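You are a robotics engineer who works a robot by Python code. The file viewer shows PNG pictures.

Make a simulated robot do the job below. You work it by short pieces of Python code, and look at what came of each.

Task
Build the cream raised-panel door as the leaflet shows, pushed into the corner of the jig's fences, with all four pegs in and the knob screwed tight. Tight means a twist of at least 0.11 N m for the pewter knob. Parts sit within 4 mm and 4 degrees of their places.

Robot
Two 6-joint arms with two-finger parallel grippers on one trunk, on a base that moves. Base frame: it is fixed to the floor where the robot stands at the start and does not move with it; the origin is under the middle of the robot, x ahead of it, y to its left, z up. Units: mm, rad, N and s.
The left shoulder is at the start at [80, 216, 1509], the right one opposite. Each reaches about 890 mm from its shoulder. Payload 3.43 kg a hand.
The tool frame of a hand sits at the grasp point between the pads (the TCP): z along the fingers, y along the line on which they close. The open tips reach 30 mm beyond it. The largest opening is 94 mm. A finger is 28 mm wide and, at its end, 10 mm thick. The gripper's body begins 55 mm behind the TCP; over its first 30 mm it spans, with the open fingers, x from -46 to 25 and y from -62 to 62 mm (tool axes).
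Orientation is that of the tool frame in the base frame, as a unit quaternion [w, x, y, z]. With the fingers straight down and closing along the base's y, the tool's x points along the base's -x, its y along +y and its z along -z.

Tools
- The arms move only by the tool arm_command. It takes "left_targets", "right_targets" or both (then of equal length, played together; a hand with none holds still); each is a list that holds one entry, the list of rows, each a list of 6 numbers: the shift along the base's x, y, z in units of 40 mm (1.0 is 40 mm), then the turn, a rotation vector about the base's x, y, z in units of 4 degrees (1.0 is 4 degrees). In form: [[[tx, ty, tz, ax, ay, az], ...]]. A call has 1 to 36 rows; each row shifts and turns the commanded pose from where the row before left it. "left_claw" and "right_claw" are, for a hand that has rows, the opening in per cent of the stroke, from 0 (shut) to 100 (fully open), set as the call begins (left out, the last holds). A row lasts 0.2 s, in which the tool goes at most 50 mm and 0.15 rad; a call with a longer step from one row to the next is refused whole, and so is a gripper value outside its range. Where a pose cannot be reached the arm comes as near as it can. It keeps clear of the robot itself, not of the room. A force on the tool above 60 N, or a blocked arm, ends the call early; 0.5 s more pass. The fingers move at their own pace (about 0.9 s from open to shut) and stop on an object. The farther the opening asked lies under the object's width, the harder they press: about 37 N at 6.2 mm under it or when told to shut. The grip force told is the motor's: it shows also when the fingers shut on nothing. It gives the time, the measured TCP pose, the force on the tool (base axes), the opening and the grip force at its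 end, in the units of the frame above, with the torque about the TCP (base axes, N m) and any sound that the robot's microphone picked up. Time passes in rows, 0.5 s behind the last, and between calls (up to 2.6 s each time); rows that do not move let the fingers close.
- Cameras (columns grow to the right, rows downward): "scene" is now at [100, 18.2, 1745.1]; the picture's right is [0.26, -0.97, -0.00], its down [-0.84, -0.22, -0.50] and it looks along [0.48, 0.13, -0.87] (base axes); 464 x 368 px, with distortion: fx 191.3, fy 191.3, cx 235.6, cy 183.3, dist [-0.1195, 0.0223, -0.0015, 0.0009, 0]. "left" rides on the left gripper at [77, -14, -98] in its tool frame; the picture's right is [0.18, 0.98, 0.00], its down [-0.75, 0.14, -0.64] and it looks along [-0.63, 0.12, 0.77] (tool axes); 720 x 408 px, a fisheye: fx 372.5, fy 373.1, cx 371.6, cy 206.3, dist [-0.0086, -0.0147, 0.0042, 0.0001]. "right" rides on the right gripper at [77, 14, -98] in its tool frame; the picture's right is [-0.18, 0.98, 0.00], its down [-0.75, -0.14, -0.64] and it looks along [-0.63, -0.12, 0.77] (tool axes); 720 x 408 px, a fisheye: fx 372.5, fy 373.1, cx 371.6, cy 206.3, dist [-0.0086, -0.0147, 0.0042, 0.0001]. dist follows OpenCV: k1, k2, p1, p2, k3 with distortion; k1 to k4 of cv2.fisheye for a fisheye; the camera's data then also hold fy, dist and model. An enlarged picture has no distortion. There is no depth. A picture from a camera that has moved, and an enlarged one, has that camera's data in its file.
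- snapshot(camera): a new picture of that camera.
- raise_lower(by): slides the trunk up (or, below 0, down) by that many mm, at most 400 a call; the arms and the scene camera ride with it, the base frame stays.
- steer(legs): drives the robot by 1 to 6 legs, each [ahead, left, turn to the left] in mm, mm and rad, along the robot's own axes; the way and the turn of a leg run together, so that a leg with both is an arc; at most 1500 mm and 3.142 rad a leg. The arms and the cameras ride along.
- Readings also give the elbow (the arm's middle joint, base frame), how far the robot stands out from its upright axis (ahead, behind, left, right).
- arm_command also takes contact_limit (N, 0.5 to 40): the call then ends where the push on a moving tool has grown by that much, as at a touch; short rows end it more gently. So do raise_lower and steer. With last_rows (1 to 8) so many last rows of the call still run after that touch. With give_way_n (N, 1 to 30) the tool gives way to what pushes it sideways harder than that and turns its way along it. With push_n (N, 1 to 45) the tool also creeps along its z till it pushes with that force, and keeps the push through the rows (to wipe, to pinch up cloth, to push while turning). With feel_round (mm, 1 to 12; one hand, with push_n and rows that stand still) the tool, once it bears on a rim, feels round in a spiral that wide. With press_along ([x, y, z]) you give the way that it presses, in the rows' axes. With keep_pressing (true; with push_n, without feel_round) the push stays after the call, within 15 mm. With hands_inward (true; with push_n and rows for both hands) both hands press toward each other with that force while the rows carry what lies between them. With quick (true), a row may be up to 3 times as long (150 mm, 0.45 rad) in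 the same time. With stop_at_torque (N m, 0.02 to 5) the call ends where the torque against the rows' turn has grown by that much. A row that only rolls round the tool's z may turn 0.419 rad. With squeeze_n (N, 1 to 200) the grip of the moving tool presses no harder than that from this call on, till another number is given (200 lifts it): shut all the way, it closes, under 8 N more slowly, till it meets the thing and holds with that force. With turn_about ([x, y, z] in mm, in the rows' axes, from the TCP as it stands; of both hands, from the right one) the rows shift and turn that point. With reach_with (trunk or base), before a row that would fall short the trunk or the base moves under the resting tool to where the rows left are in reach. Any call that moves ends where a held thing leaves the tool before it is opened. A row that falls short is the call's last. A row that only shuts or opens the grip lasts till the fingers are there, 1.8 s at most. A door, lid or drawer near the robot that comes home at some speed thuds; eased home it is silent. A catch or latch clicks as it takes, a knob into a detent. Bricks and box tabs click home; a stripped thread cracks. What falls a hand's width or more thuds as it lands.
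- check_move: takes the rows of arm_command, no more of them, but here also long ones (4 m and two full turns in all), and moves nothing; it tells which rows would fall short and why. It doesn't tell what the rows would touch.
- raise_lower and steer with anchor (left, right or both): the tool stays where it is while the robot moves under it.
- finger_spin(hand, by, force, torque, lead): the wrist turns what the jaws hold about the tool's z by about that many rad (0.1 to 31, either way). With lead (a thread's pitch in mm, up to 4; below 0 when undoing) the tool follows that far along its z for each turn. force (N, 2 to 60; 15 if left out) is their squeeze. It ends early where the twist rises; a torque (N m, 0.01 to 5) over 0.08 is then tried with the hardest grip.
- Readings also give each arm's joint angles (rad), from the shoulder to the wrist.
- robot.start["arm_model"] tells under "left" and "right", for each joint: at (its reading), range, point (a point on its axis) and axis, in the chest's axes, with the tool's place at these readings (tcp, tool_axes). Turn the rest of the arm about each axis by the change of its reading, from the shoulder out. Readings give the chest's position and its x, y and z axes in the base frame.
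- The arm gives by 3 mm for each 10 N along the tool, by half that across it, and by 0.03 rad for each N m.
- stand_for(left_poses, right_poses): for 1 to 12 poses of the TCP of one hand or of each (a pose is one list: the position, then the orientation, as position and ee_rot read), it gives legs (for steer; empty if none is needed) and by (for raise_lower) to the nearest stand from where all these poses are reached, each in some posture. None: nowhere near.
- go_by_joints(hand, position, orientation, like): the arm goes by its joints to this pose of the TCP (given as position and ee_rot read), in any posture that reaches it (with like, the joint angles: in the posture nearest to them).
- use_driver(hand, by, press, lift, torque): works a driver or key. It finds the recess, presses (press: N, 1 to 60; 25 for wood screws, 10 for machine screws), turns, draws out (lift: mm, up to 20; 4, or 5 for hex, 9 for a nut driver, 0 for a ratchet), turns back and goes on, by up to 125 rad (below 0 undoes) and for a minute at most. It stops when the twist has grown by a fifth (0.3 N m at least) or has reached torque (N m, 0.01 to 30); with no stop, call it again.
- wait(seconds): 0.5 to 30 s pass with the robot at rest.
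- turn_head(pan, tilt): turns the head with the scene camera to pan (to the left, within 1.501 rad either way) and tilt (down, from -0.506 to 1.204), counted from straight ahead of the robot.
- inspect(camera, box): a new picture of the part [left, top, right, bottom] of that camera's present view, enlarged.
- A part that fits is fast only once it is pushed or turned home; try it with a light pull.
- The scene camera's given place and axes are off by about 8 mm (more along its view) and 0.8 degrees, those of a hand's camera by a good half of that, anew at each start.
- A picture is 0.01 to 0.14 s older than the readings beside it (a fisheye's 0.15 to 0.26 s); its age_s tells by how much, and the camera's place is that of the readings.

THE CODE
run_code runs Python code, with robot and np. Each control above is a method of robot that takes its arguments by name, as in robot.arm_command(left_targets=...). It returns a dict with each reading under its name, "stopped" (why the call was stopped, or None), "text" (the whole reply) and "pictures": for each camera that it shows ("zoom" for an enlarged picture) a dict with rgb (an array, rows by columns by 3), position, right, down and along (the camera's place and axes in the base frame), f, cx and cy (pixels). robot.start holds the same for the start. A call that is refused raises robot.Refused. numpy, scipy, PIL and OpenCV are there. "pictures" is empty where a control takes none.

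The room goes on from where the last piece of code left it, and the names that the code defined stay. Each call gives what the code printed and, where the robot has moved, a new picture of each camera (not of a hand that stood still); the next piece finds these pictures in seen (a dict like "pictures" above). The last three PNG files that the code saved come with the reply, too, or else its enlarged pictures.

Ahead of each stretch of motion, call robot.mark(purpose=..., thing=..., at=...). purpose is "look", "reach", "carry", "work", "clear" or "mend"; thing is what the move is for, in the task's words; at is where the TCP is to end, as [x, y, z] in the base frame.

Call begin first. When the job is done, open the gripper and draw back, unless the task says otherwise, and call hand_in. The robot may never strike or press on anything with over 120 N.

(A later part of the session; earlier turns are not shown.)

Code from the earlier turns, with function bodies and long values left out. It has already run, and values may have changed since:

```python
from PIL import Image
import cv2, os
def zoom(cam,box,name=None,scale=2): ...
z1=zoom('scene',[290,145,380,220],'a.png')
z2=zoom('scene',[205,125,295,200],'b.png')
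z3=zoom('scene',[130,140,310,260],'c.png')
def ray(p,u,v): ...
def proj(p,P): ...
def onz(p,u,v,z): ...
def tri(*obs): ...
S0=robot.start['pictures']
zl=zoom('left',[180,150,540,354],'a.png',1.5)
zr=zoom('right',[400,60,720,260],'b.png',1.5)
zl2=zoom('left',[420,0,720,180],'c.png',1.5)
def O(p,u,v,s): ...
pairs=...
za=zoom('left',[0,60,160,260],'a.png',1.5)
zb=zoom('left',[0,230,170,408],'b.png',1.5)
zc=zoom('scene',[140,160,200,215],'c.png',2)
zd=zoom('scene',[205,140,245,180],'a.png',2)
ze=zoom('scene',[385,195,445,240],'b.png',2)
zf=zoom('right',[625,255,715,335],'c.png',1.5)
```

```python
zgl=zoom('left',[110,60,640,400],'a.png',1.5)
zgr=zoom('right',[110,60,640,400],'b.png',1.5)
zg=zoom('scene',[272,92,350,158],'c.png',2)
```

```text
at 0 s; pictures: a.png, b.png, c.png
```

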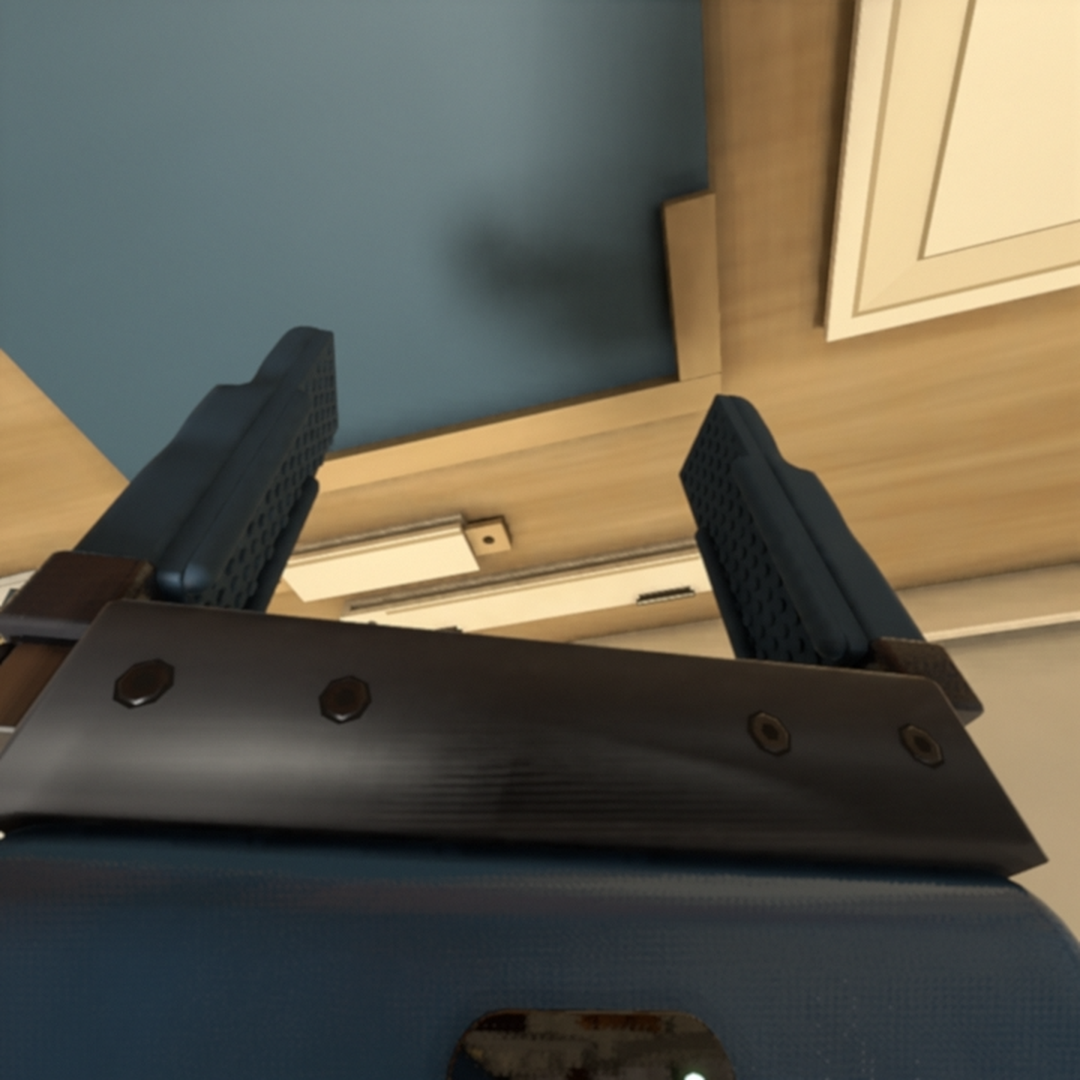

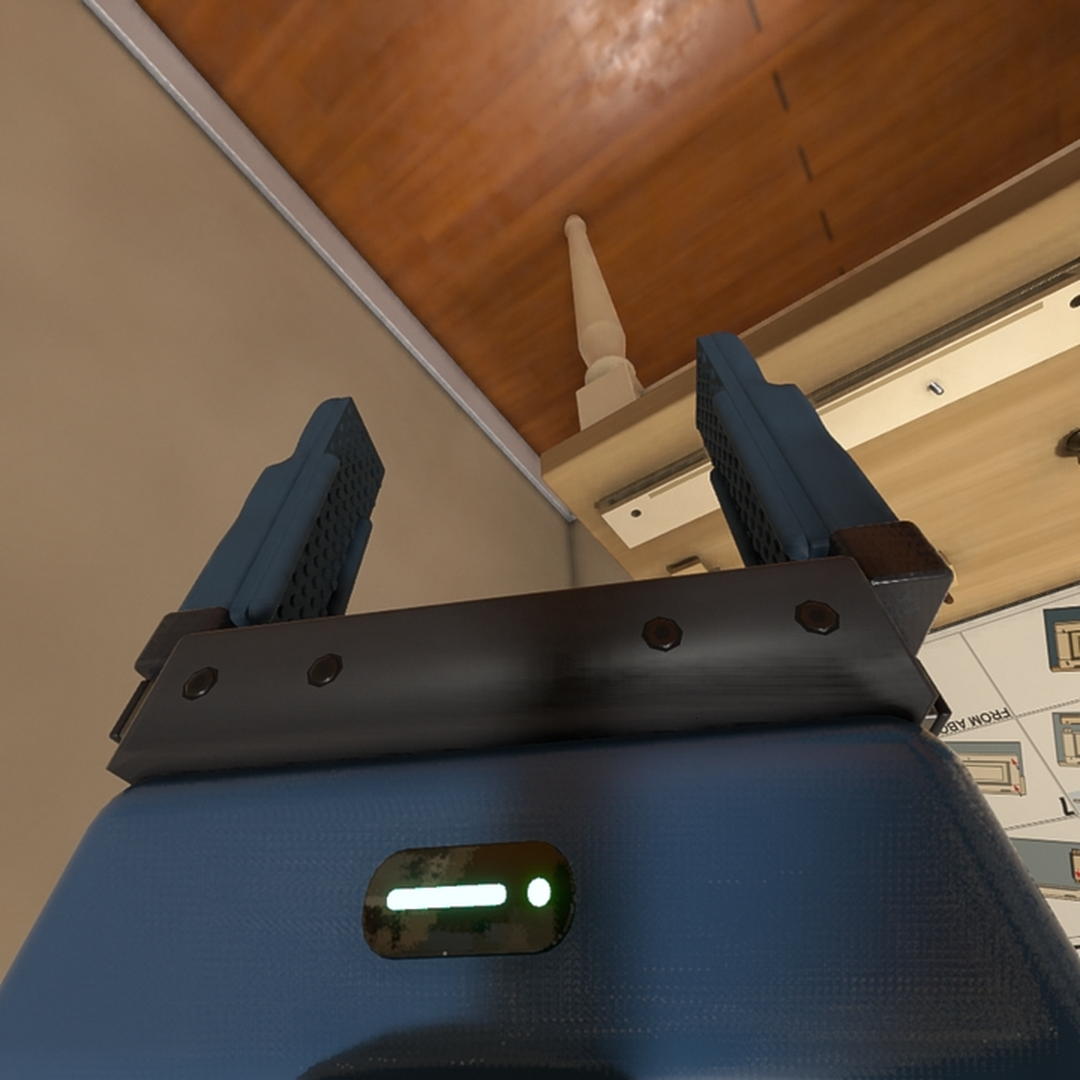

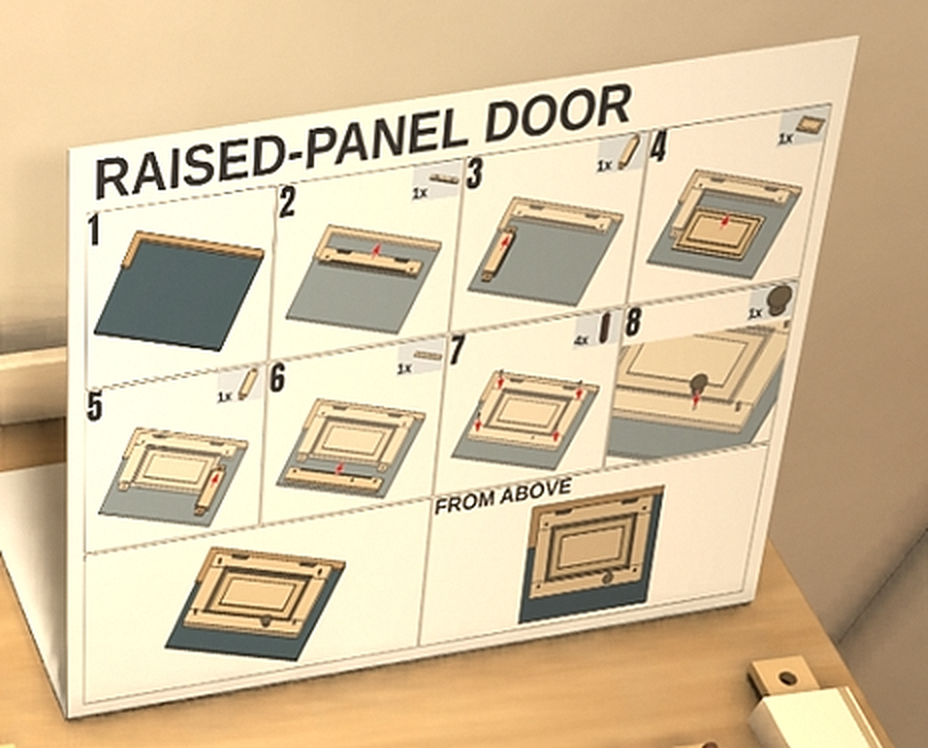

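```python
from scipy.spatial.transform import Rotation as Rot
from scipy.optimize import least_squares
def q2R(q): return Rot.from_quat([q[1],q[2],q[3],q[0]]).as_matrix()
def R2q(R): q=Rot.from_matrix(R).as_quat(); return [float(q[3]),float(q[0]),float(q[1]),float(q[2])]
ST=dict(robot.start)
def tag(p,cam,st=None):
    st=st or ST
    p['cam']=cam
    p['tool']={h:(np.array(st[h+'_position'],float),q2R(st[h+'_ee_rot']),st[h+'_grip_width']) for h in('left','right')}
    return p
for p in(z1,z2,z3,zc,zd,ze,zg): tag(p,'scene')
for p in(zl,zl2,za,zb,zgl): tag(p,'left')
for p in(zr,zf,zgr): tag(p,'right')
for k in S0: tag(S0[k],k)
CAL={c:np.zeros(6) for c in('scene','left','right')}
def cor(p,cal=None):
    c=(cal or CAL)[p['cam']]
    R=np.array([p['right'],p['down'],p['along']],float).T
    U,_,Vt=np.linalg.svd(R);R=U@Vt
    R2=R@Rot.from_rotvec(c[:3]).as_matrix()
    q=dict(p);q['position']=np.array(p['position'])+R@c[3:];q['right'],q['down'],q['along']=R2.T
    return q
W={}  # world observations
def addw(n,*obs): W.setdefault(n,[]).extend(obs)
for k,v in pairs.items():
    if k not in('mat nearR',): addw(k,*v)
addw('knob',O(za,376,552,1.5))
addw('lf TR',O(zg,859,36,2),O(zb,258,503,1.5))
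addw('lf BR',O(zg,752,600,2),O(za,390,1019,1.5))
addw('lf BL',O(zg,68,717,2),O(zf,736,137,1.5))
addw('lf a',O(zg,86,553,2),O(zf,976,460,1.5))
addw('lf b',O(zg,261,524,2),O(zf,528,580,1.5))
addw('lf c',O(zg,433,496,2),O(zf,135,678,1.5))
addw('lf d',O(zg,269,361,2),O(zf,770,902,1.5))
addw('lf e',O(zg,448,333,2),O(zf,333,984,1.5))
addw('lf f',O(zg,626,306,2),O(zb,405,313,1.5))
addw('ph FL',O(z1,232,172,2),O(za,477,835,1.5))
addw('ph NL',O(z1,253,220,2),O(za,387,776,1.5))
addw('ph NR',O(z1,470,188,2),O(za,150,837,1.5))
addw('ph NLb',O(z1,244,235,2),O(za,431,751,1.5))
addw('rb holeF',O(z1,516,83,2),O(za,253,957,1.5))
addw('rb FL',O(z1,496,100,2),O(za,238,941,1.5))
W['panel farL']=[O(zc,304,249,2),O(zl2,724,633,1.5)]
addw('field FL',O(zc,395,310,2),O(zl2,672,566,1.5))
addw('field FR',O(zc,638,275,2),O(zl2,403,629,1.5))
# tool points: (picture obs, hand, kind, sx, sy)
T=[]
for z,h,L in((zgl,'left',[(144,683),(345,698),(770,732),(922,745),(332,333),(339,426),(717,395),(680,473),(112,602),(935,680)]),
             (zgr,'right',[(200,683),(324,669),(662,634),(817,617),(351,397),(385,472),(697,338),(696,425),(183,635),(853,556)])):
    K=[('b',1,-1),('a',1,-1),('a',1,1),('b',1,1),('t',1,-1),('t',-1,-1),('t',1,1),('t',-1,1),('p',1,-1),('p',1,1)]
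    for (u,v),k in zip(L,K): T.append((O(z,u,v,1.5),h)+k)
T+= [(O(zd,311,386,2),'left','a',1,-1),(O(zd,390,403,2),'left','b',1,-1),(O(zd,428,431,2),'left','p',1,-1)]
def toolpt(g,k,sx,sy,w):
    if k=='a': return np.array([g[0],sy*g[1],g[3]])
    if k=='b': return np.array([g[0],sy*g[2],g[3]])
    if k=='t': return np.array([sx*g[4],sy*(w/2+g[9]),g[5]])
    if k=='p': return np.array([g[6],sy*g[7],g[8]])
G=np.array([24,20,38,-60,11,30,24,46,-55,0.])
SAMEZ=[['ks hole L','ks hole R','ks farL','ks nearL','ks farR','ks nearR','rail farL','rail farR','rb FL'],['rail holeL','rail holeR','rb holeF'],['ph FL','ph NL','ph NR'],['ks nearL bot','ph NLb'],['field FL','field FR']]
PTS={}
EXTRA=[]
def BA(verbose=True):
    global G
    names=[n for n in W if len(W[n])>=2]
    for n in names:
        if n not in PTS: PTS[n]=tri(*[(cor(p),u,v) for p,u,v in W[n]])[0]
    x0=np.concatenate([CAL['scene'],CAL['left'],CAL['right'],G]+[PTS[n] for n in names])
    def f(x,det=False):
        cal={'scene':x[:6],'left':x[6:12],'right':x[12:18]};g=x[18:28];P=dict(zip(names,x[28:].reshape(-1,3)))
        cache={};r=[];lab=[]
        def C(p):
            if id(p) not in cache: cache[id(p)]=cor(p,cal)
            return cache[id(p)]
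        def res(p,u,v,X,fl):
            q=C(p);d=np.linalg.norm(X-q['position']);e=(proj(q,X)-[u,v])/q['f']*d
            return e,np.hypot(fl,1.0*d/q['f'])
        for n in names:
            for p,u,v in W[n]:
                e,s=res(p,u,v,P[n],0.5);r+=list(e/s);lab.append((n,p['cam'],e.round(1)))
        for (p,u,v),h,k,sx,sy in T:
            t,R,w=p['tool'][h];e,s=res(p,u,v,t+R@toolpt(g,k,sx,sy,w),0.3 if p['cam']==h else 0.6);r+=list(e/s);lab.append((k,p['cam'],e.round(1)))
        for grp in SAMEZ:
            zz=np.array([P[n][2] for n in grp if n in P]);r+=list((zz-zz.mean())/0.3)
        for c,sa,st in(('scene',.012,7),('left',.007,4),('right',.007,4)):
            r+=list(cal[c][:3]/sa)+list(cal[c][3:]/st)
        r+=[(g[5]-30)/1.0,g[9]/0.5,(g[8]+55)/2,(g[6]-25)/2]
        for fn in EXTRA: r+=list(fn(P))
        return lab if det else np.array(r)
    s=least_squares(f,x0,loss='soft_l1',f_scale=2,x_scale='jac')
    x=s.x;CAL['scene']=x[:6];CAL['left']=x[6:12];CAL['right']=x[12:18];G=x[18:28]
    for n,P in zip(names,x[28:].reshape(-1,3)): PTS[n]=P
    sd=np.sqrt(np.diag(np.linalg.inv(s.jac.T@s.jac)))
    print('cost',s.cost,len(s.fun))
    for i,c in enumerate(CAL): print(c,np.degrees(CAL[c][:3]).round(2),CAL[c][3:].round(1),'sd',np.degrees(sd[6*i:6*i+3]).round(2),sd[6*i+3:6*i+6].round(1))
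    print('G',G.round(1))
    if verbose:
        for i,n in enumerate(names): print(n,PTS[n].round(1),sd[28+3*i:31+3*i].round(1))
    print([l for l in f(x,True) if np.abs(l[2]).max()>1.0])
BA()
```

```text
cost 12.927948400511792 213
scene [-0.52 -0.67 -0.35] [-4.2  5.6 -5.7] sd [0.23 0.17 0.09] [2.9 3.3 2.7]
left [-0.12  0.26  0.54] [-1.4 -3.9  9.5] sd [0.22 0.12 0.09] [0.3 0.7 1.3]
right [ 0.2   0.15 -0.01] [ 1.  -0.3 -4.7] sd [0.21 0.16 0.09] [0.4 0.8 1.4]
G [ 24.4  21.1  38.4 -63.1  13.3  29.7  23.6  46.  -54.5   0.2]
ks hole L [ 548.3 -253.   868.1] [1.6 1.1 2. ]
ks hole R [ 679.5 -533.3  868.1] [2.2 1.2 2.1]
ks farL [ 569.8 -215.6  868.1] [1.7 1.1 2. ]
ks nearL [ 524.5 -236.2  868. ] [1.5 1.1 2. ]
ks farR [ 721.  -541.2  868.1] [2.4 1.3 2.1]
ks nearR [ 675.1 -561.4  868.1] [2.2 1.3 2.1]
ks nearL bot [ 524.2 -236.9  849.8] [1.6 1.1 2.1]
rail holeL [763.8 251.6 863.1] [2.6 1.1 2.6]
rail holeR [843.2  80.8 863.1] [2.9 1.6 2.6]
rail farL [794.9 248.2 868.1] [2.5 1.2 2.1]
rail farR [861.4 104.2 868.1] [2.8 1.  2.1]
panel farL [482.7 574.  878.7] [1.1 3.5 3.4]
fence endfar [782.7   5.5 873.5] [2.6 1.4 2.6]
knob [ 679.6 -180.9  870.5] [1.8 1.  1.9]
lf TR [1146. -325. 1113.] [3.5 1.7 2.6]
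lf BR [1012.1 -391.7  855.9] [3.7 2.1 2.7]
lf BL [823.2 -21.3 856.4] [2.7 1.4 2.6]
lf a [868.5  -8.5 937. ] [2.7 1.4 2.5]
lf b [913.4 -97.  937.8] [2.8 1.3 2.5]
lf c [ 960.  -185.8  936.2] [3.  1.3 2.6]
lf d [ 953.4  -77.  1012.3] [2.8 1.3 2.5]
lf e [ 999.8 -165.8 1011.6] [3.  1.3 2.6]
lf f [1042.6 -255.1 1012.8] [3.3 1.7 2.4]
ph FL [ 829.9 -238.1  866.9] [2.7 1.4 2.1]
ph NL [ 797.4 -252.6  866.9] [2.5 1.4 2.1]
ph NR [ 855.5 -377.8  866.8] [2.9 1.7 2.1]
ph NLb [ 798.3 -252.7  849.7] [2.5 1.5 2.1]
rb holeF [ 950.5 -407.3  863.1] [3.4 2.2 2.5]
rb FL [ 928.5 -393.4  868.1] [3.1 1.7 2.1]
field FL [464.5 522.2 885.1] [1.1 3.1 3.3]
field FR [503.8 435.6 885.2] [1.2 2.4 3.3]
[('knob', 'scene', array([0.8, 1.3]))]
at 0 s; pictures: none, as the robot has not moved
```

```python
def zoom(cam,box,name=None,scale=None):
    r=robot.inspect(camera=cam,box=[int(round(b)) for b in box]); z=tag(r['pictures']['zoom'],cam)
    scale=scale or (2 if cam=='scene' else 1.5); z['s']=scale
    if name:
        im=Image.fromarray(z['rgb'].astype(np.uint8)); 
        im=im.resize((int(im.width*scale),int(im.height*scale)),Image.LANCZOS); im.save(name)
    return z
d=PTS['ks hole L']-PTS['ks hole R'];print(np.degrees(np.arctan2(-d[0],d[1])),np.linalg.norm(d))
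d=PTS['rail holeL']-PTS['rail holeR'];print(np.degrees(np.arctan2(-d[0],d[1])),np.linalg.norm(d))
d=PTS['lf BL']-PTS['lf BR'];print(np.degrees(np.arctan2(-d[0],d[1])),np.linalg.norm(d))
TH=np.radians(25)
def Rz(a): return Rot.from_rotvec([0,0,a]).as_matrix()
def t2b(P): return np.asarray(P,float)@Rz(TH).T
def b2t(P): return np.asarray(P,float)@Rz(TH)
def ortho(p,z,ar,br,res=1.0,name=None,grid=50):
    # table frame: a ahead (up in the picture), b left
    A=np.arange(ar[1],ar[0],-res);B=np.arange(br[1],br[0],-res)
    aa,bb=np.meshgrid(A,B,indexing='ij')
    P=t2b(np.stack([aa,bb,np.full_like(aa,z,dtype=float)],-1))
    q=cor(p);uv=proj(q,P).astype(np.float32)
    im=cv2.remap(np.ascontiguousarray(p['rgb'].astype(np.uint8)),uv[...,0],uv[...,1],cv2.INTER_CUBIC)
    im[((P-q['position'])@q['along'])<=0]=0
    if grid:
        for a in np.arange(np.ceil(ar[0]/grid)*grid,ar[1],grid):
            r=int(round((ar[1]-a)/res));cv2.line(im,(0,r),(12,r),(255,0,0),1);cv2.putText(im,str(int(a)),(13,r+4),0,.38,(255,0,0),1)
            for b in np.arange(np.ceil(br[0]/grid)*grid,br[1],grid):
                c=int(round((br[1]-b)/res));cv2.circle(im,(c,r),1,(255,0,0),-1)
        for b in np.arange(np.ceil(br[0]/grid)*grid,br[1],grid):
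            c=int(round((br[1]-b)/res));cv2.line(im,(c,0),(c,10),(255,0,0),1);cv2.putText(im,str(int(b)),(c-12,22),0,.38,(255,0,0),1)
    if name: Image.fromarray(im).save(name)
    return im
zw=zoom('scene',[130,110,385,270])
ortho(zw,850,(300,1000),(-950,500),1.2,'a.png',100)
zp=zoom('left',[525,60,605,130],'b.png')
ortho(zgl,862,(500,950),(-250,350),0.6,'c.png')
for n in PTS: print(n,b2t(PTS[n]).round(1))
```

```text
25.07673281233767 309.5317620870644
24.945283296155836 188.3034965022154
27.025364710355962 415.88829207603186
ks hole L [ 390.  -461.   868.1]
ks hole R [ 390.4 -770.5  868.1]
ks farL [ 425.3 -436.2  868.1]
ks nearL [ 375.5 -435.7  868. ]
ks farR [ 424.7 -795.2  868.1]
ks nearR [ 374.6 -794.2  868.1]
ks nearL bot [ 374.9 -436.2  849.8]
rail holeL [798.5 -94.8 863.1]
rail holeR [ 798.3 -283.1  863.1]
rail farL [ 825.3 -110.9  868.1]
rail farR [ 824.7 -269.6  868.1]
panel farL [680.  316.2 878.7]
fence endfar [ 711.7 -325.8  873.5]
knob [ 539.5 -451.2  870.5]
lf TR [ 901.3 -778.9 1113. ]
lf BR [ 751.7 -782.8  855.9]
lf BL [ 737.  -367.2  856.4]
lf a [ 783.6 -374.7  937. ]
lf b [ 786.8 -473.9  937.8]
lf c [ 791.5 -574.1  936.2]
lf d [ 831.5 -472.7 1012.3]
lf e [ 836.  -572.8 1011.6]
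lf f [ 837.1 -671.8 1012.8]
ph FL [ 651.5 -566.5  866.9]
ph NL [ 616.  -565.9  866.9]
ph NR [ 615.7 -704.   866.8]
ph NLb [ 616.8 -566.4  849.7]
rb holeF [ 689.3 -770.9  863.1]
rb FL [ 675.2 -748.9  868.1]
field FL [641.7 276.9 885.1]
field FR [640.7 181.9 885.2]
at 0 s; pictures: a.png, b.png, c.png
```

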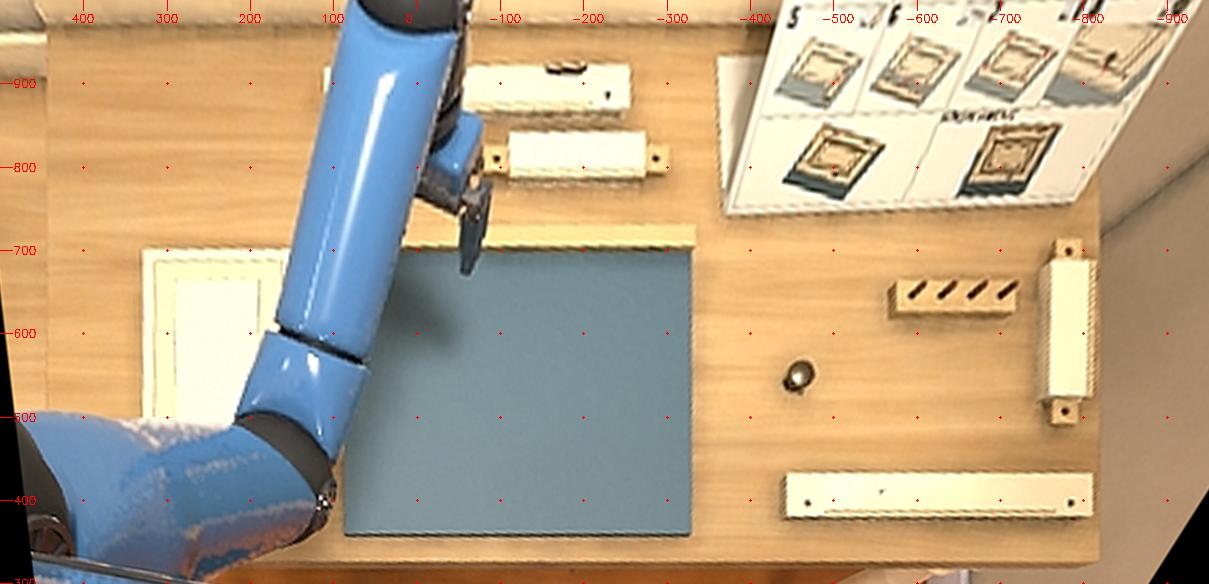

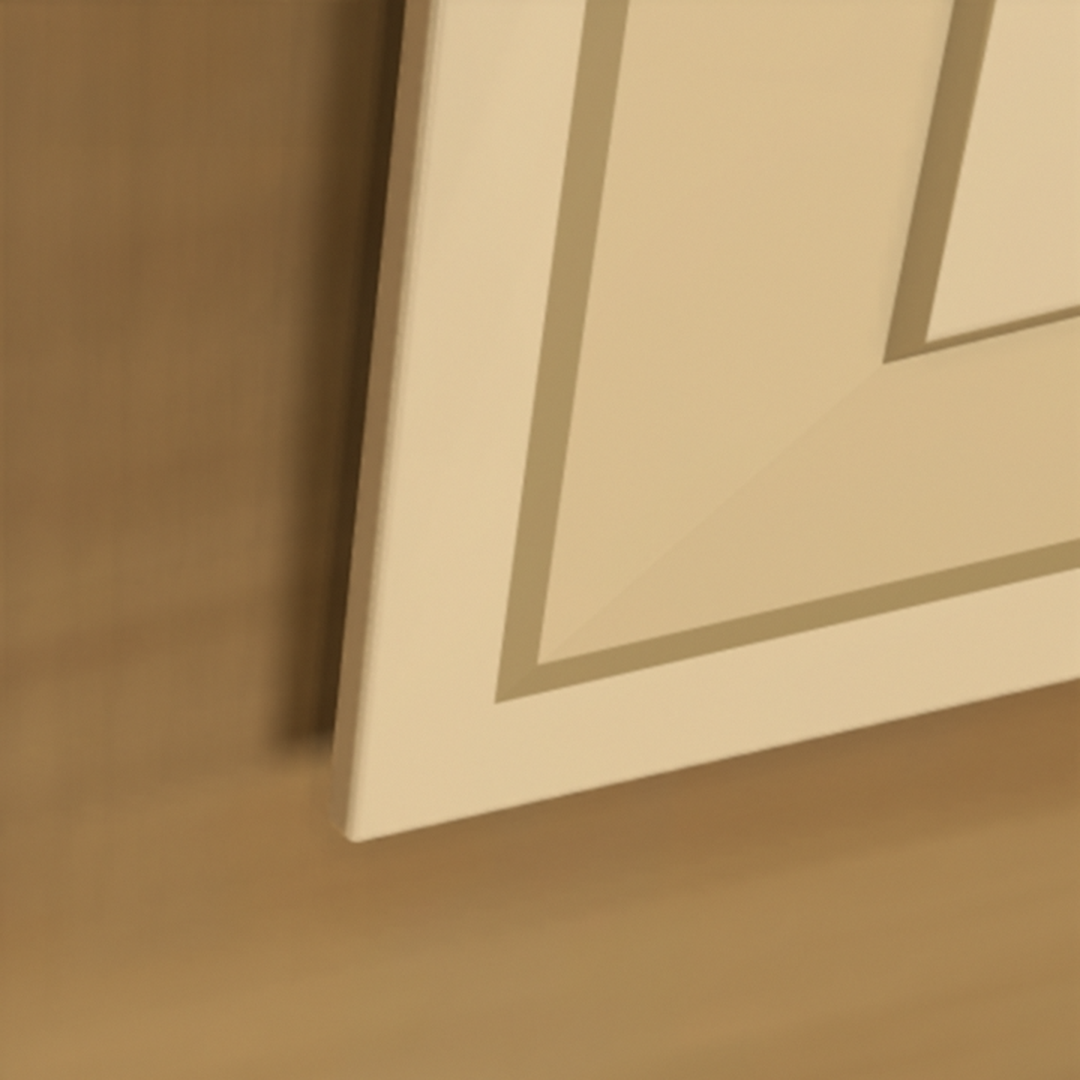

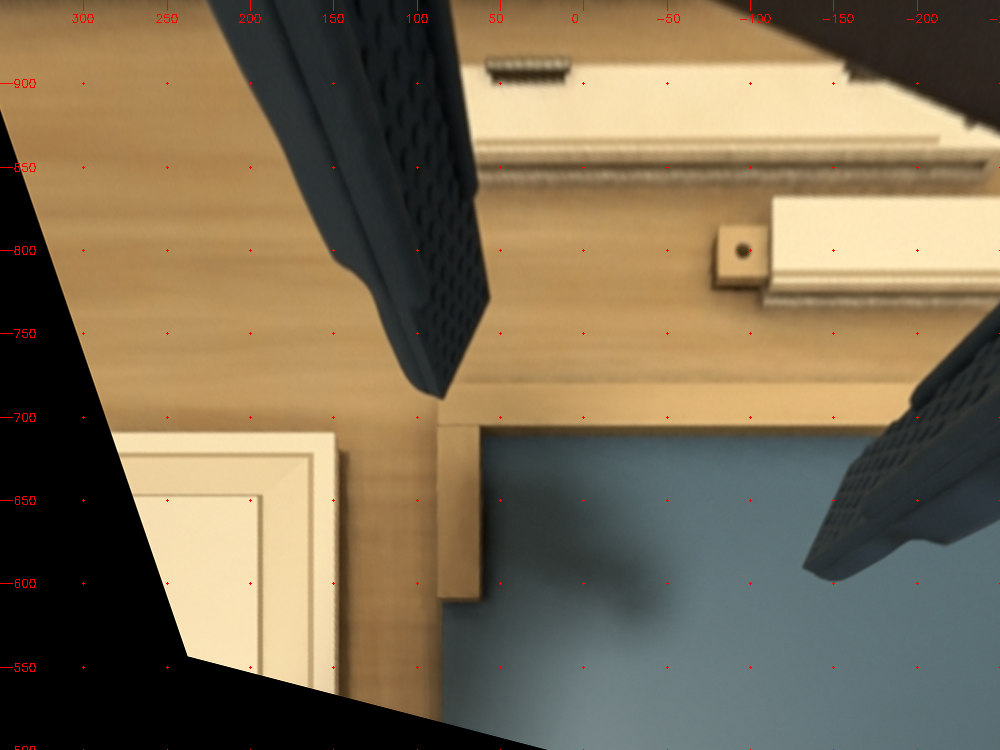

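```python
R0=np.diag([-1.,1,-1])
def Rt(yaw_deg): return Rz(TH+np.radians(yaw_deg))@R0   # yaw in the table frame; 0 = closes along b, camera on the robot's side
def pose(a,b,z,yaw): return [float(x) for x in t2b([a,b,z])]+R2q(Rt(yaw))
def sf(**k):
    try:
        r=robot.stand_for(**k); print({a:b for a,b in r.items() if a not in('pictures',)})
    except robot.Refused as e: print('refused',e)
sf(left_poses=[pose(880,-67,882,-90)])
sf(left_poses=[pose(880,-67,882,-90),pose(880,-67,950,-90),pose(640,-120,895,-90)])
sf(right_poses=[pose(880,-67,882,90),pose(880,-67,950,90),pose(640,-120,895,90)])
sf(left_poses=[pose(950,-67,882,-90)])
sf(left_poses=[pose(1000,-67,882,-90)])
sf(left_poses=[pose(1100,-67,882,-90)])
sf(right_poses=[pose(595,-773,882,0)])
```

```text
{'stopped': None, 'text': 'legs: [[150.0, 0.0, 0.0], [0.0, 0.0, -0.524]]\nby: -200.0', 'legs': [[150.0, 0.0, 0.0], [0.0, 0.0, -0.524]], 'by': -200.0}
{'stopped': None, 'text': 'legs: [[150.0, 0.0, 0.0], [0.0, 0.0, -0.524]]\nby: -100.0', 'legs': [[150.0, 0.0, 0.0], [0.0, 0.0, -0.524]], 'by': -100.0}
{'stopped': None, 'text': 'legs: [[150.0, 75.0, 0.0], [0.0, 0.0, 1.571]]\nby: -100.0', 'legs': [[150.0, 75.0, 0.0], [0.0, 0.0, 1.571]], 'by': -100.0}
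{'stopped': None, 'text': 'legs: [[150.0, 0.0, 0.0], [0.0, 0.0, -0.524]]\nby: -300.0', 'legs': [[150.0, 0.0, 0.0], [0.0, 0.0, -0.524]], 'by': -300.0}
{'stopped': None, 'text': 'legs: [[150.0, 75.0, 0.0], [0.0, 0.0, -1.047]]\nby: -300.0', 'legs': [[150.0, 75.0, 0.0], [0.0, 0.0, -1.047]], 'by': -300.0}
{'stopped': None, 'text': 'legs: None\nby: None', 'legs': None, 'by': None}
{'stopped': None, 'text': 'legs: [[300.0, -225.0, 0.0]]\nby: -200.0', 'legs': [[300.0, -225.0, 0.0]], 'by': -200.0}
at 0 s; pictures: scene
```

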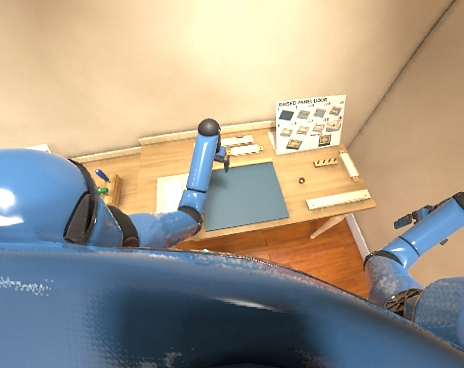

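```python
def P_(z,u,v,h):
    p,u,v=O(z,u,v,z.get('s',2 if z['cam']=='scene' else 1.5)); return b2t(onz(cor(p),u,v,h)).round(1)
print('wall foot',P_(zgr,130,0,0)[:2],P_(zgr,540,465,0)[:2],'leg',P_(zgr,574,217,0))
print('railB',[P_(z1,u,v,868) for u,v in((496,100),(570,90),(689,303),(610,314))],P_(z1,516,83,863),P_(z1,655,336,863))
print('railA',[P_(z2,u,v,868) for u,v in((275,235),(534,201),(549,262),(285,298))])
print('hinge',[P_(z2,u,v,868) for u,v in((476,110),(493,172),(448,156))])
print('mat',[P_(z3,u,v,862) for u,v in((817,453),(402,520),(730,180))], P_(z3,817,455,850))
print('fence',[P_(zgl,u,v,873.5) for u,v in((680,380),(721,373),(665,205),(714,193),(325,460))])
print('panel',[P_(zl2,u,v,878.7) for u,v in((283,734),(724,633))])
def reach(hand,st,a,b,z,yaw=None):
    a0,b0,hd,zs=st; s=1 if hand=='left' else -1
    S=np.array([a0,b0,0])+Rz(np.radians(hd))@[80,216*s,0]
    d=np.array([a,b])-S[:2];r=np.hypot(*d);dz=zs-(z+205);L=np.hypot(r,dz)
    if L>683: return dict(r=round(r),L=round(L),bad='far')
    bend=np.arccos((L*L-364.3**2-319.6**2)/(2*364.3*319.6))
    ph=np.arctan2(r,dz)-np.arctan2(319.6*np.sin(bend),364.3+319.6*np.cos(bend))
    q2=ph-0.102;q4=bend+0.218;az=np.degrees(np.arctan2(d[1],d[0]))
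    o=dict(r=round(r),L=round(L),az=round(az-hd),q2=round(q2,2),q4=round(q4,2),pitch=round(q2+q4,2))
    if yaw is not None:o['roll']=round(yaw-az)
    return o
st=(160,-70,-20,1395)
for h,p in(('left',(880,-60,882,-90)),('left',(880,-60,940,-90)),('left',(645,-120,925,-90)),('left',(800,-190,882,-90)),('left',(500,35,925,0)),('left',(500,35,894,0)),
 ('left',(542,330,898)),('left',(542,330,925)),('right',(542,127,898)),('left',(400,-120,894)),('left',(400,-120,920)),('right',(600,-120,894))):
    print(h,p,reach(h,st,*p))
```

```text
wall foot [ -330.5 -1176.2] [  866.  -1178.4] leg [ 376.7 -754.8    0. ]
railB [array([ 675.4, -748.5,  868. ]), array([ 674.9, -797.6,  868. ]), array([ 515.5, -793. ,  868. ]), array([ 516.3, -744.2,  868. ])] [ 689.3 -771.   863. ] [ 500.3 -766.8  863. ]
railA [array([ 825.5, -110.6,  868. ]), array([ 824.5, -270.3,  868. ]), array([ 776.8, -268.6,  868. ]), array([ 777.3, -109. ,  868. ])]
hinge [array([ 903.5, -250.9,  868. ]), array([ 851.5, -250.6,  868. ]), array([ 869.1, -225.9,  868. ])]
mat [array([ 354.4, -324.5,  862. ]), array([357. ,  84.5, 862. ]), array([ 688.7, -325.9,  862. ])] [ 355.9 -328.   850. ]
fence [array([687.1,  61. , 873.5]), array([688.6,  85. , 873.5]), array([588. ,  61.3, 873.5]), array([588.7,  84.6, 873.5]), array([ 686.9, -173.9,  873.5])]
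panel [array([680.2, 142.7, 878.7]), array([679.9, 316.1, 878.7])]
left (880, -60, 882, -90) {'r': 594, 'L': 670, 'az': 4, 'q2': np.float64(0.8), 'q4': np.float64(0.63), 'pitch': np.float64(1.43), 'roll': -74}
left (880, -60, 940, -90) {'r': 594, 'L': 645, 'az': 4, 'q2': np.float64(0.75), 'q4': np.float64(0.9), 'pitch': np.float64(1.65), 'roll': -74}
left (645, -120, 925, -90) {'r': 405, 'L': 484, 'az': -14, 'q2': np.float64(0.17), 'q4': np.float64(1.79), 'pitch': np.float64(1.96), 'roll': -56}
left (800, -190, 882, -90) {'r': 573, 'L': 651, 'az': -11, 'q2': np.float64(0.68), 'q4': np.float64(0.85), 'pitch': np.float64(1.53), 'roll': -59}
left (500, 35, 925, 0) {'r': 204, 'L': 334, 'az': 0, 'q2': np.float64(-0.39), 'q4': np.float64(2.35), 'pitch': np.float64(1.95), 'roll': 20}
left (500, 35, 894, 0) {'r': 204, 'L': 359, 'az': 0, 'q2': np.float64(-0.41), 'q4': np.float64(2.26), 'pitch': np.float64(1.85), 'roll': 20}
left (542, 330, 898) {'r': 323, 'L': 436, 'az': 64, 'q2': np.float64(-0.07), 'q4': np.float64(1.98), 'pitch': np.float64(1.91)}
left (542, 330, 925) {'r': 323, 'L': 418, 'az': 64, 'q2': np.float64(-0.05), 'q4': np.float64(2.05), 'pitch': np.float64(2.0)}
right (542, 127, 898) {'r': 572, 'L': 643, 'az': 68, 'q2': np.float64(0.67), 'q4': np.float64(0.92), 'pitch': np.float64(1.59)}
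left (400, -120, 894) {'r': 243, 'L': 383, 'az': -48, 'q2': np.float64(-0.3), 'q4': np.float64(2.18), 'pitch': np.float64(1.88)}
left (400, -120, 920) {'r': 243, 'L': 363, 'az': -48, 'q2': np.float64(-0.28), 'q4': np.float64(2.25), 'pitch': np.float64(1.97)}
right (600, -120, 894) {'r': 474, 'L': 559, 'az': 42, 'q2': np.float64(0.34), 'q4': np.float64(1.45), 'pitch': np.float64(1.79)}
at 0 s; pictures: none, as the robot has not moved
```

```python
def upd(r,show=True):
    global ST
    for k,v in r.items():
        if k not in('pictures',): ST[k]=v
    if show:
        print('t',r.get('t'),'stopped',r.get('stopped'))
        for h in('left','right'):
            if h+'_position' in r:
                R=Rz(-TH)@q2R(r[h+'_ee_rot'])@R0.T; e=Rot.from_matrix(R).as_euler('ZYX',degrees=True)
                print(' ',h,b2t(r[h+'_position']).round(1),'ypr',e.round(2),'F',b2t(r[h+'_force']).round(1),'T',b2t(r[h+'_ft_torque']).round(2),'w',r[h+'_grip_width'],'gf',r[h+'_finger_force'])
        known=('t:','left_','right_','trunk','robot x','stands','chest','head')
        for l in r['text'].split('\n'):
            if not l.startswith(known) or 'mean' in l: print('  >',l)
        print('  base',r.get('robot x, y, heading'),'chest',r.get('chest position'))
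    return r
robot.mark(purpose='reach',thing='hinge stile',at=[float(x) for x in t2b([880,-60,882])])
r=upd(robot.steer(legs=[[175,0,0.089]]))
zs1=zoom('scene',[100,90,400,330],'a.png')
zl3=zoom('left',[0,0,720,408])
```

```text
t 2.4 stopped None
  left [ 738.7  -22.3 1072.8] ypr [-19.96  -0.11  -0.12] F [ 0.9  0.8 -0.9] T [-0.02  0.01  0.03] w 93.9 gf 0.2
  right [ 374.8 -763.6 1097.6] ypr [-20.07  -0.11  -0.  ] F [-1.  -0.5  0.4] T [ 0.01  0.02 -0.03] w 93.9 gf 0.0
  base [169.5, 6.6, 0.087] chest [171.7, 6.0, 1508.2]
at 2 s; pictures: scene, right, left, a.png
```

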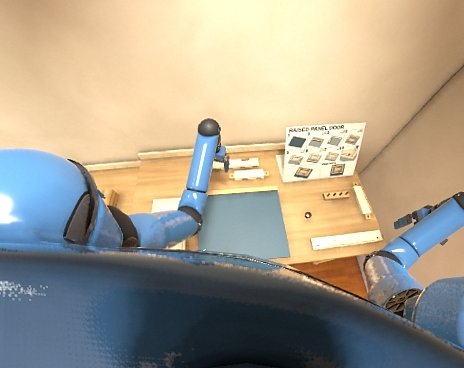

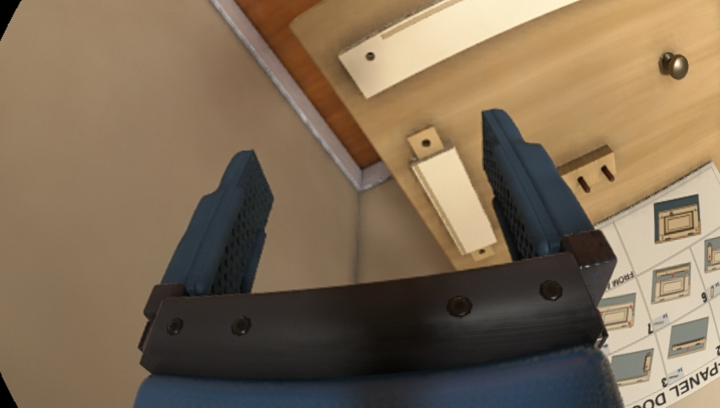

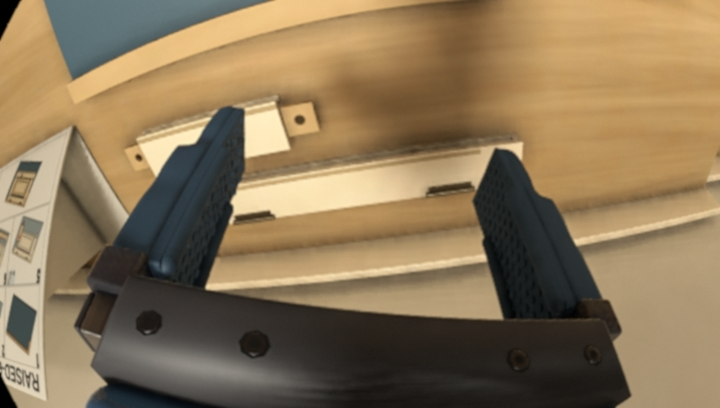

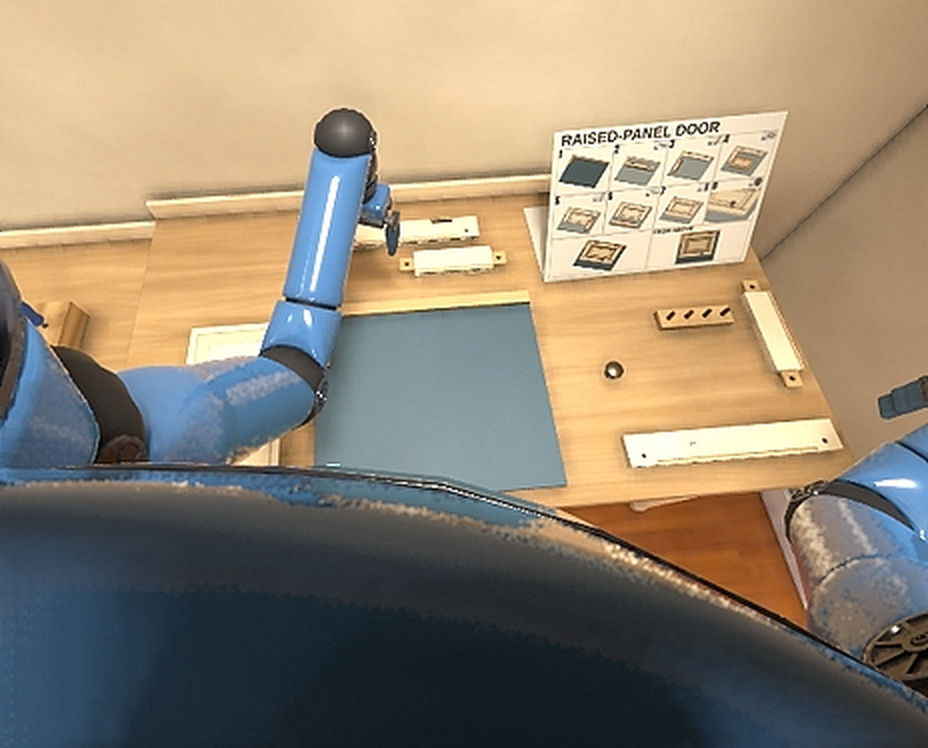

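```python
y1=zoom('left',[40,40,340,260],'a.png')
y2=zoom('left',[300,60,560,260],'b.png')
y3=zoom('right',[320,20,540,270],'c.png')
```

```text
at 2 s; pictures: a.png, b.png, c.png
```

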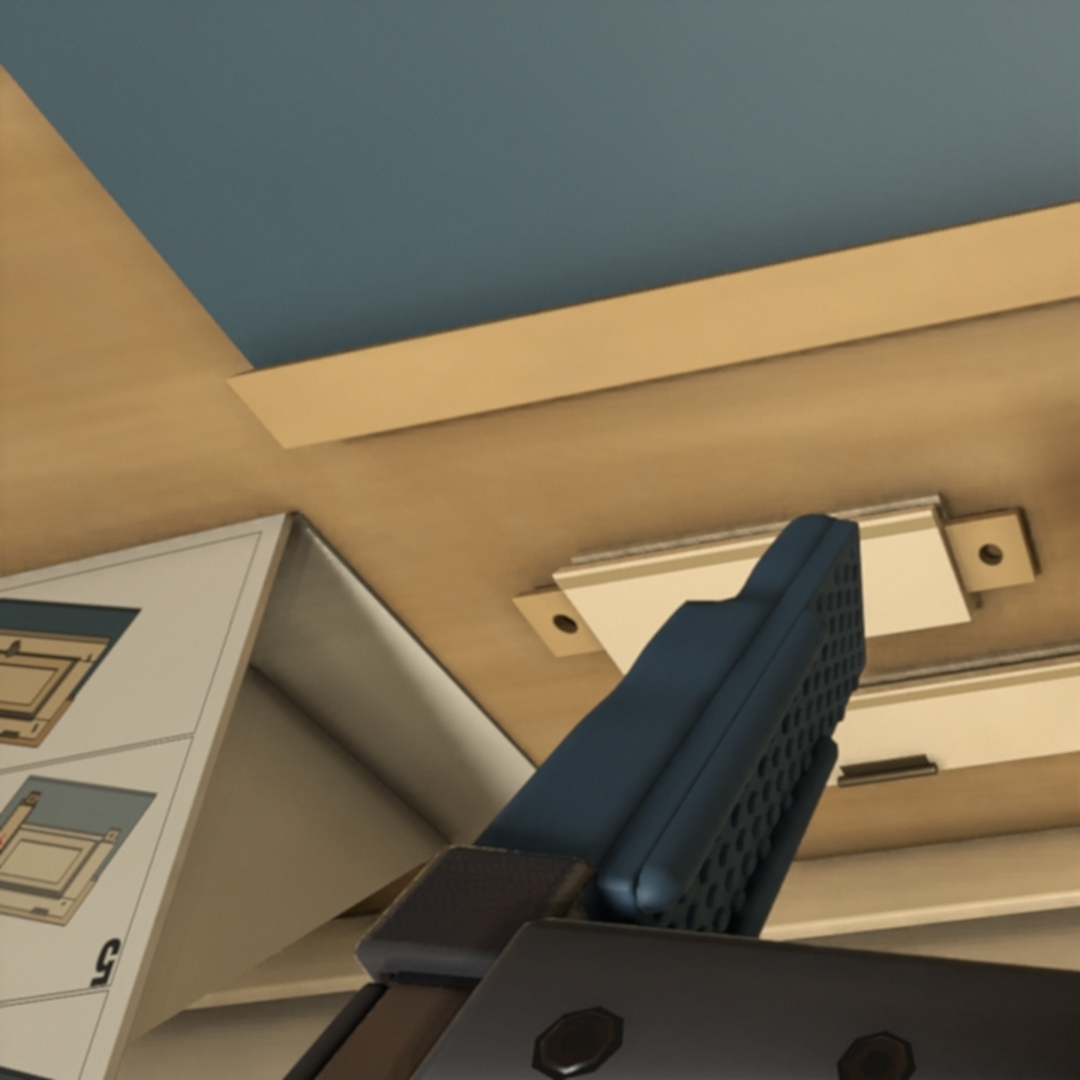

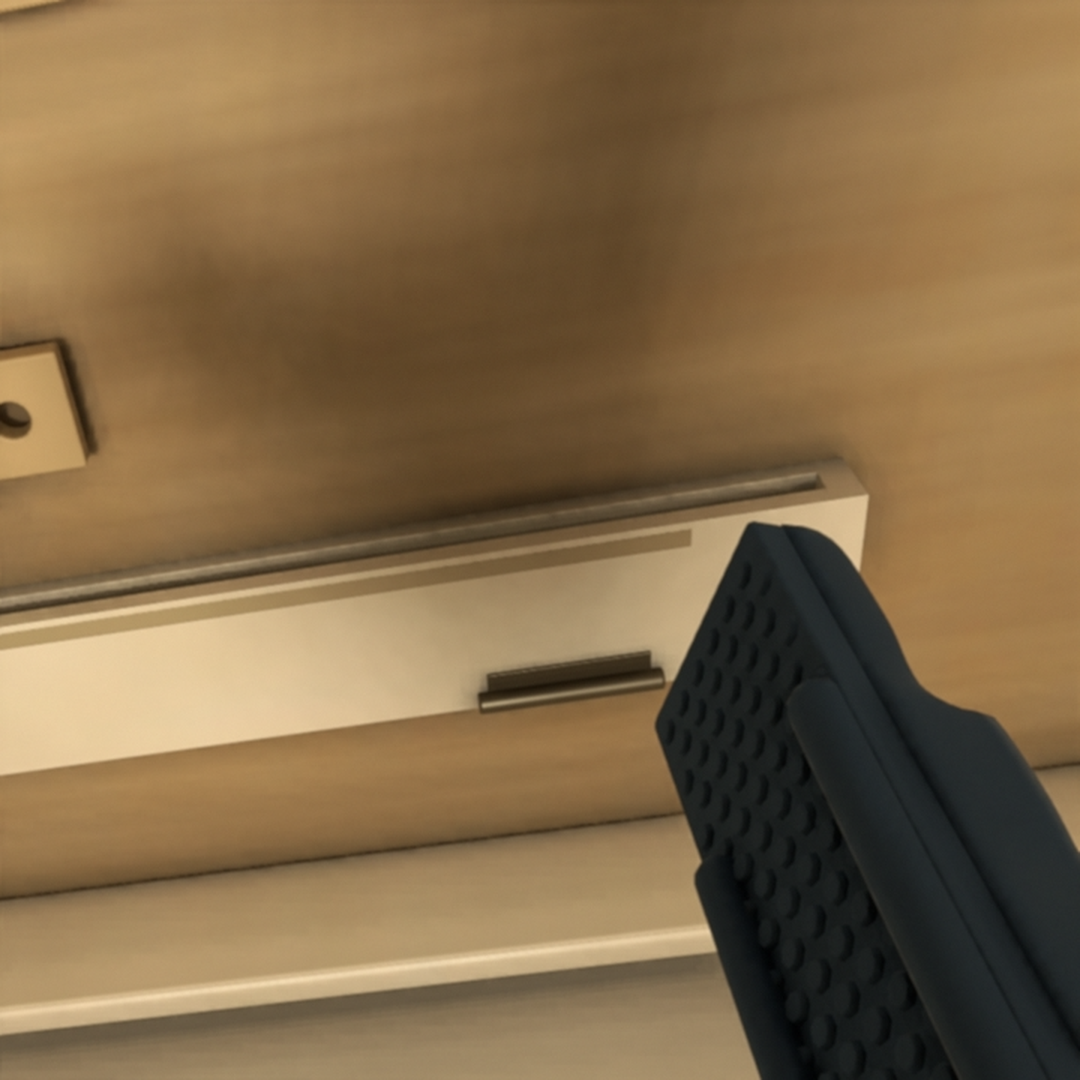

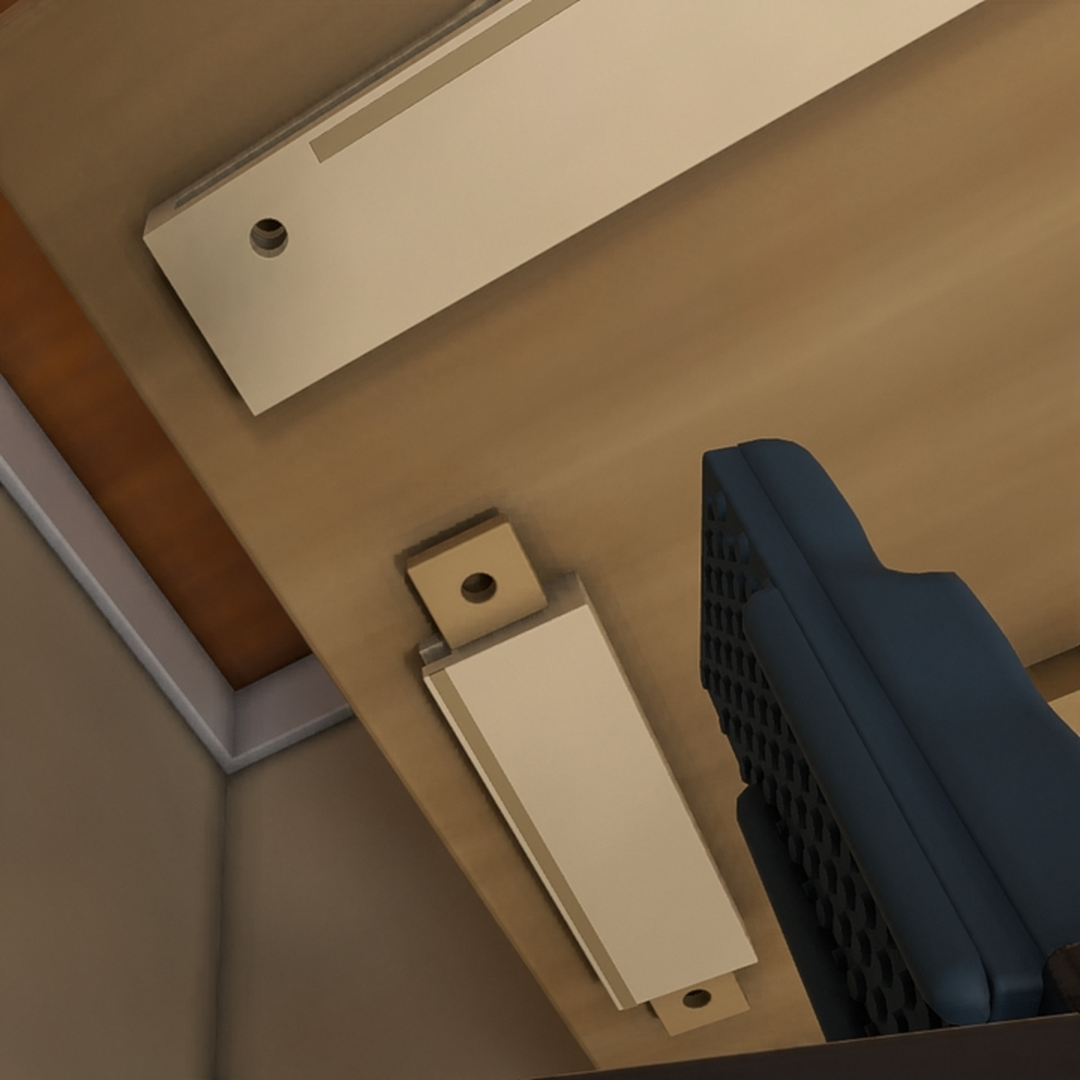

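```python
y4=zoom('scene',[145,190,215,250],'a.png')
y5=zoom('scene',[212,145,292,205],'b.png')
y6=zoom('scene',[295,178,390,256],'c.png')
```

```text
at 2 s; pictures: a.png, b.png, c.png
```

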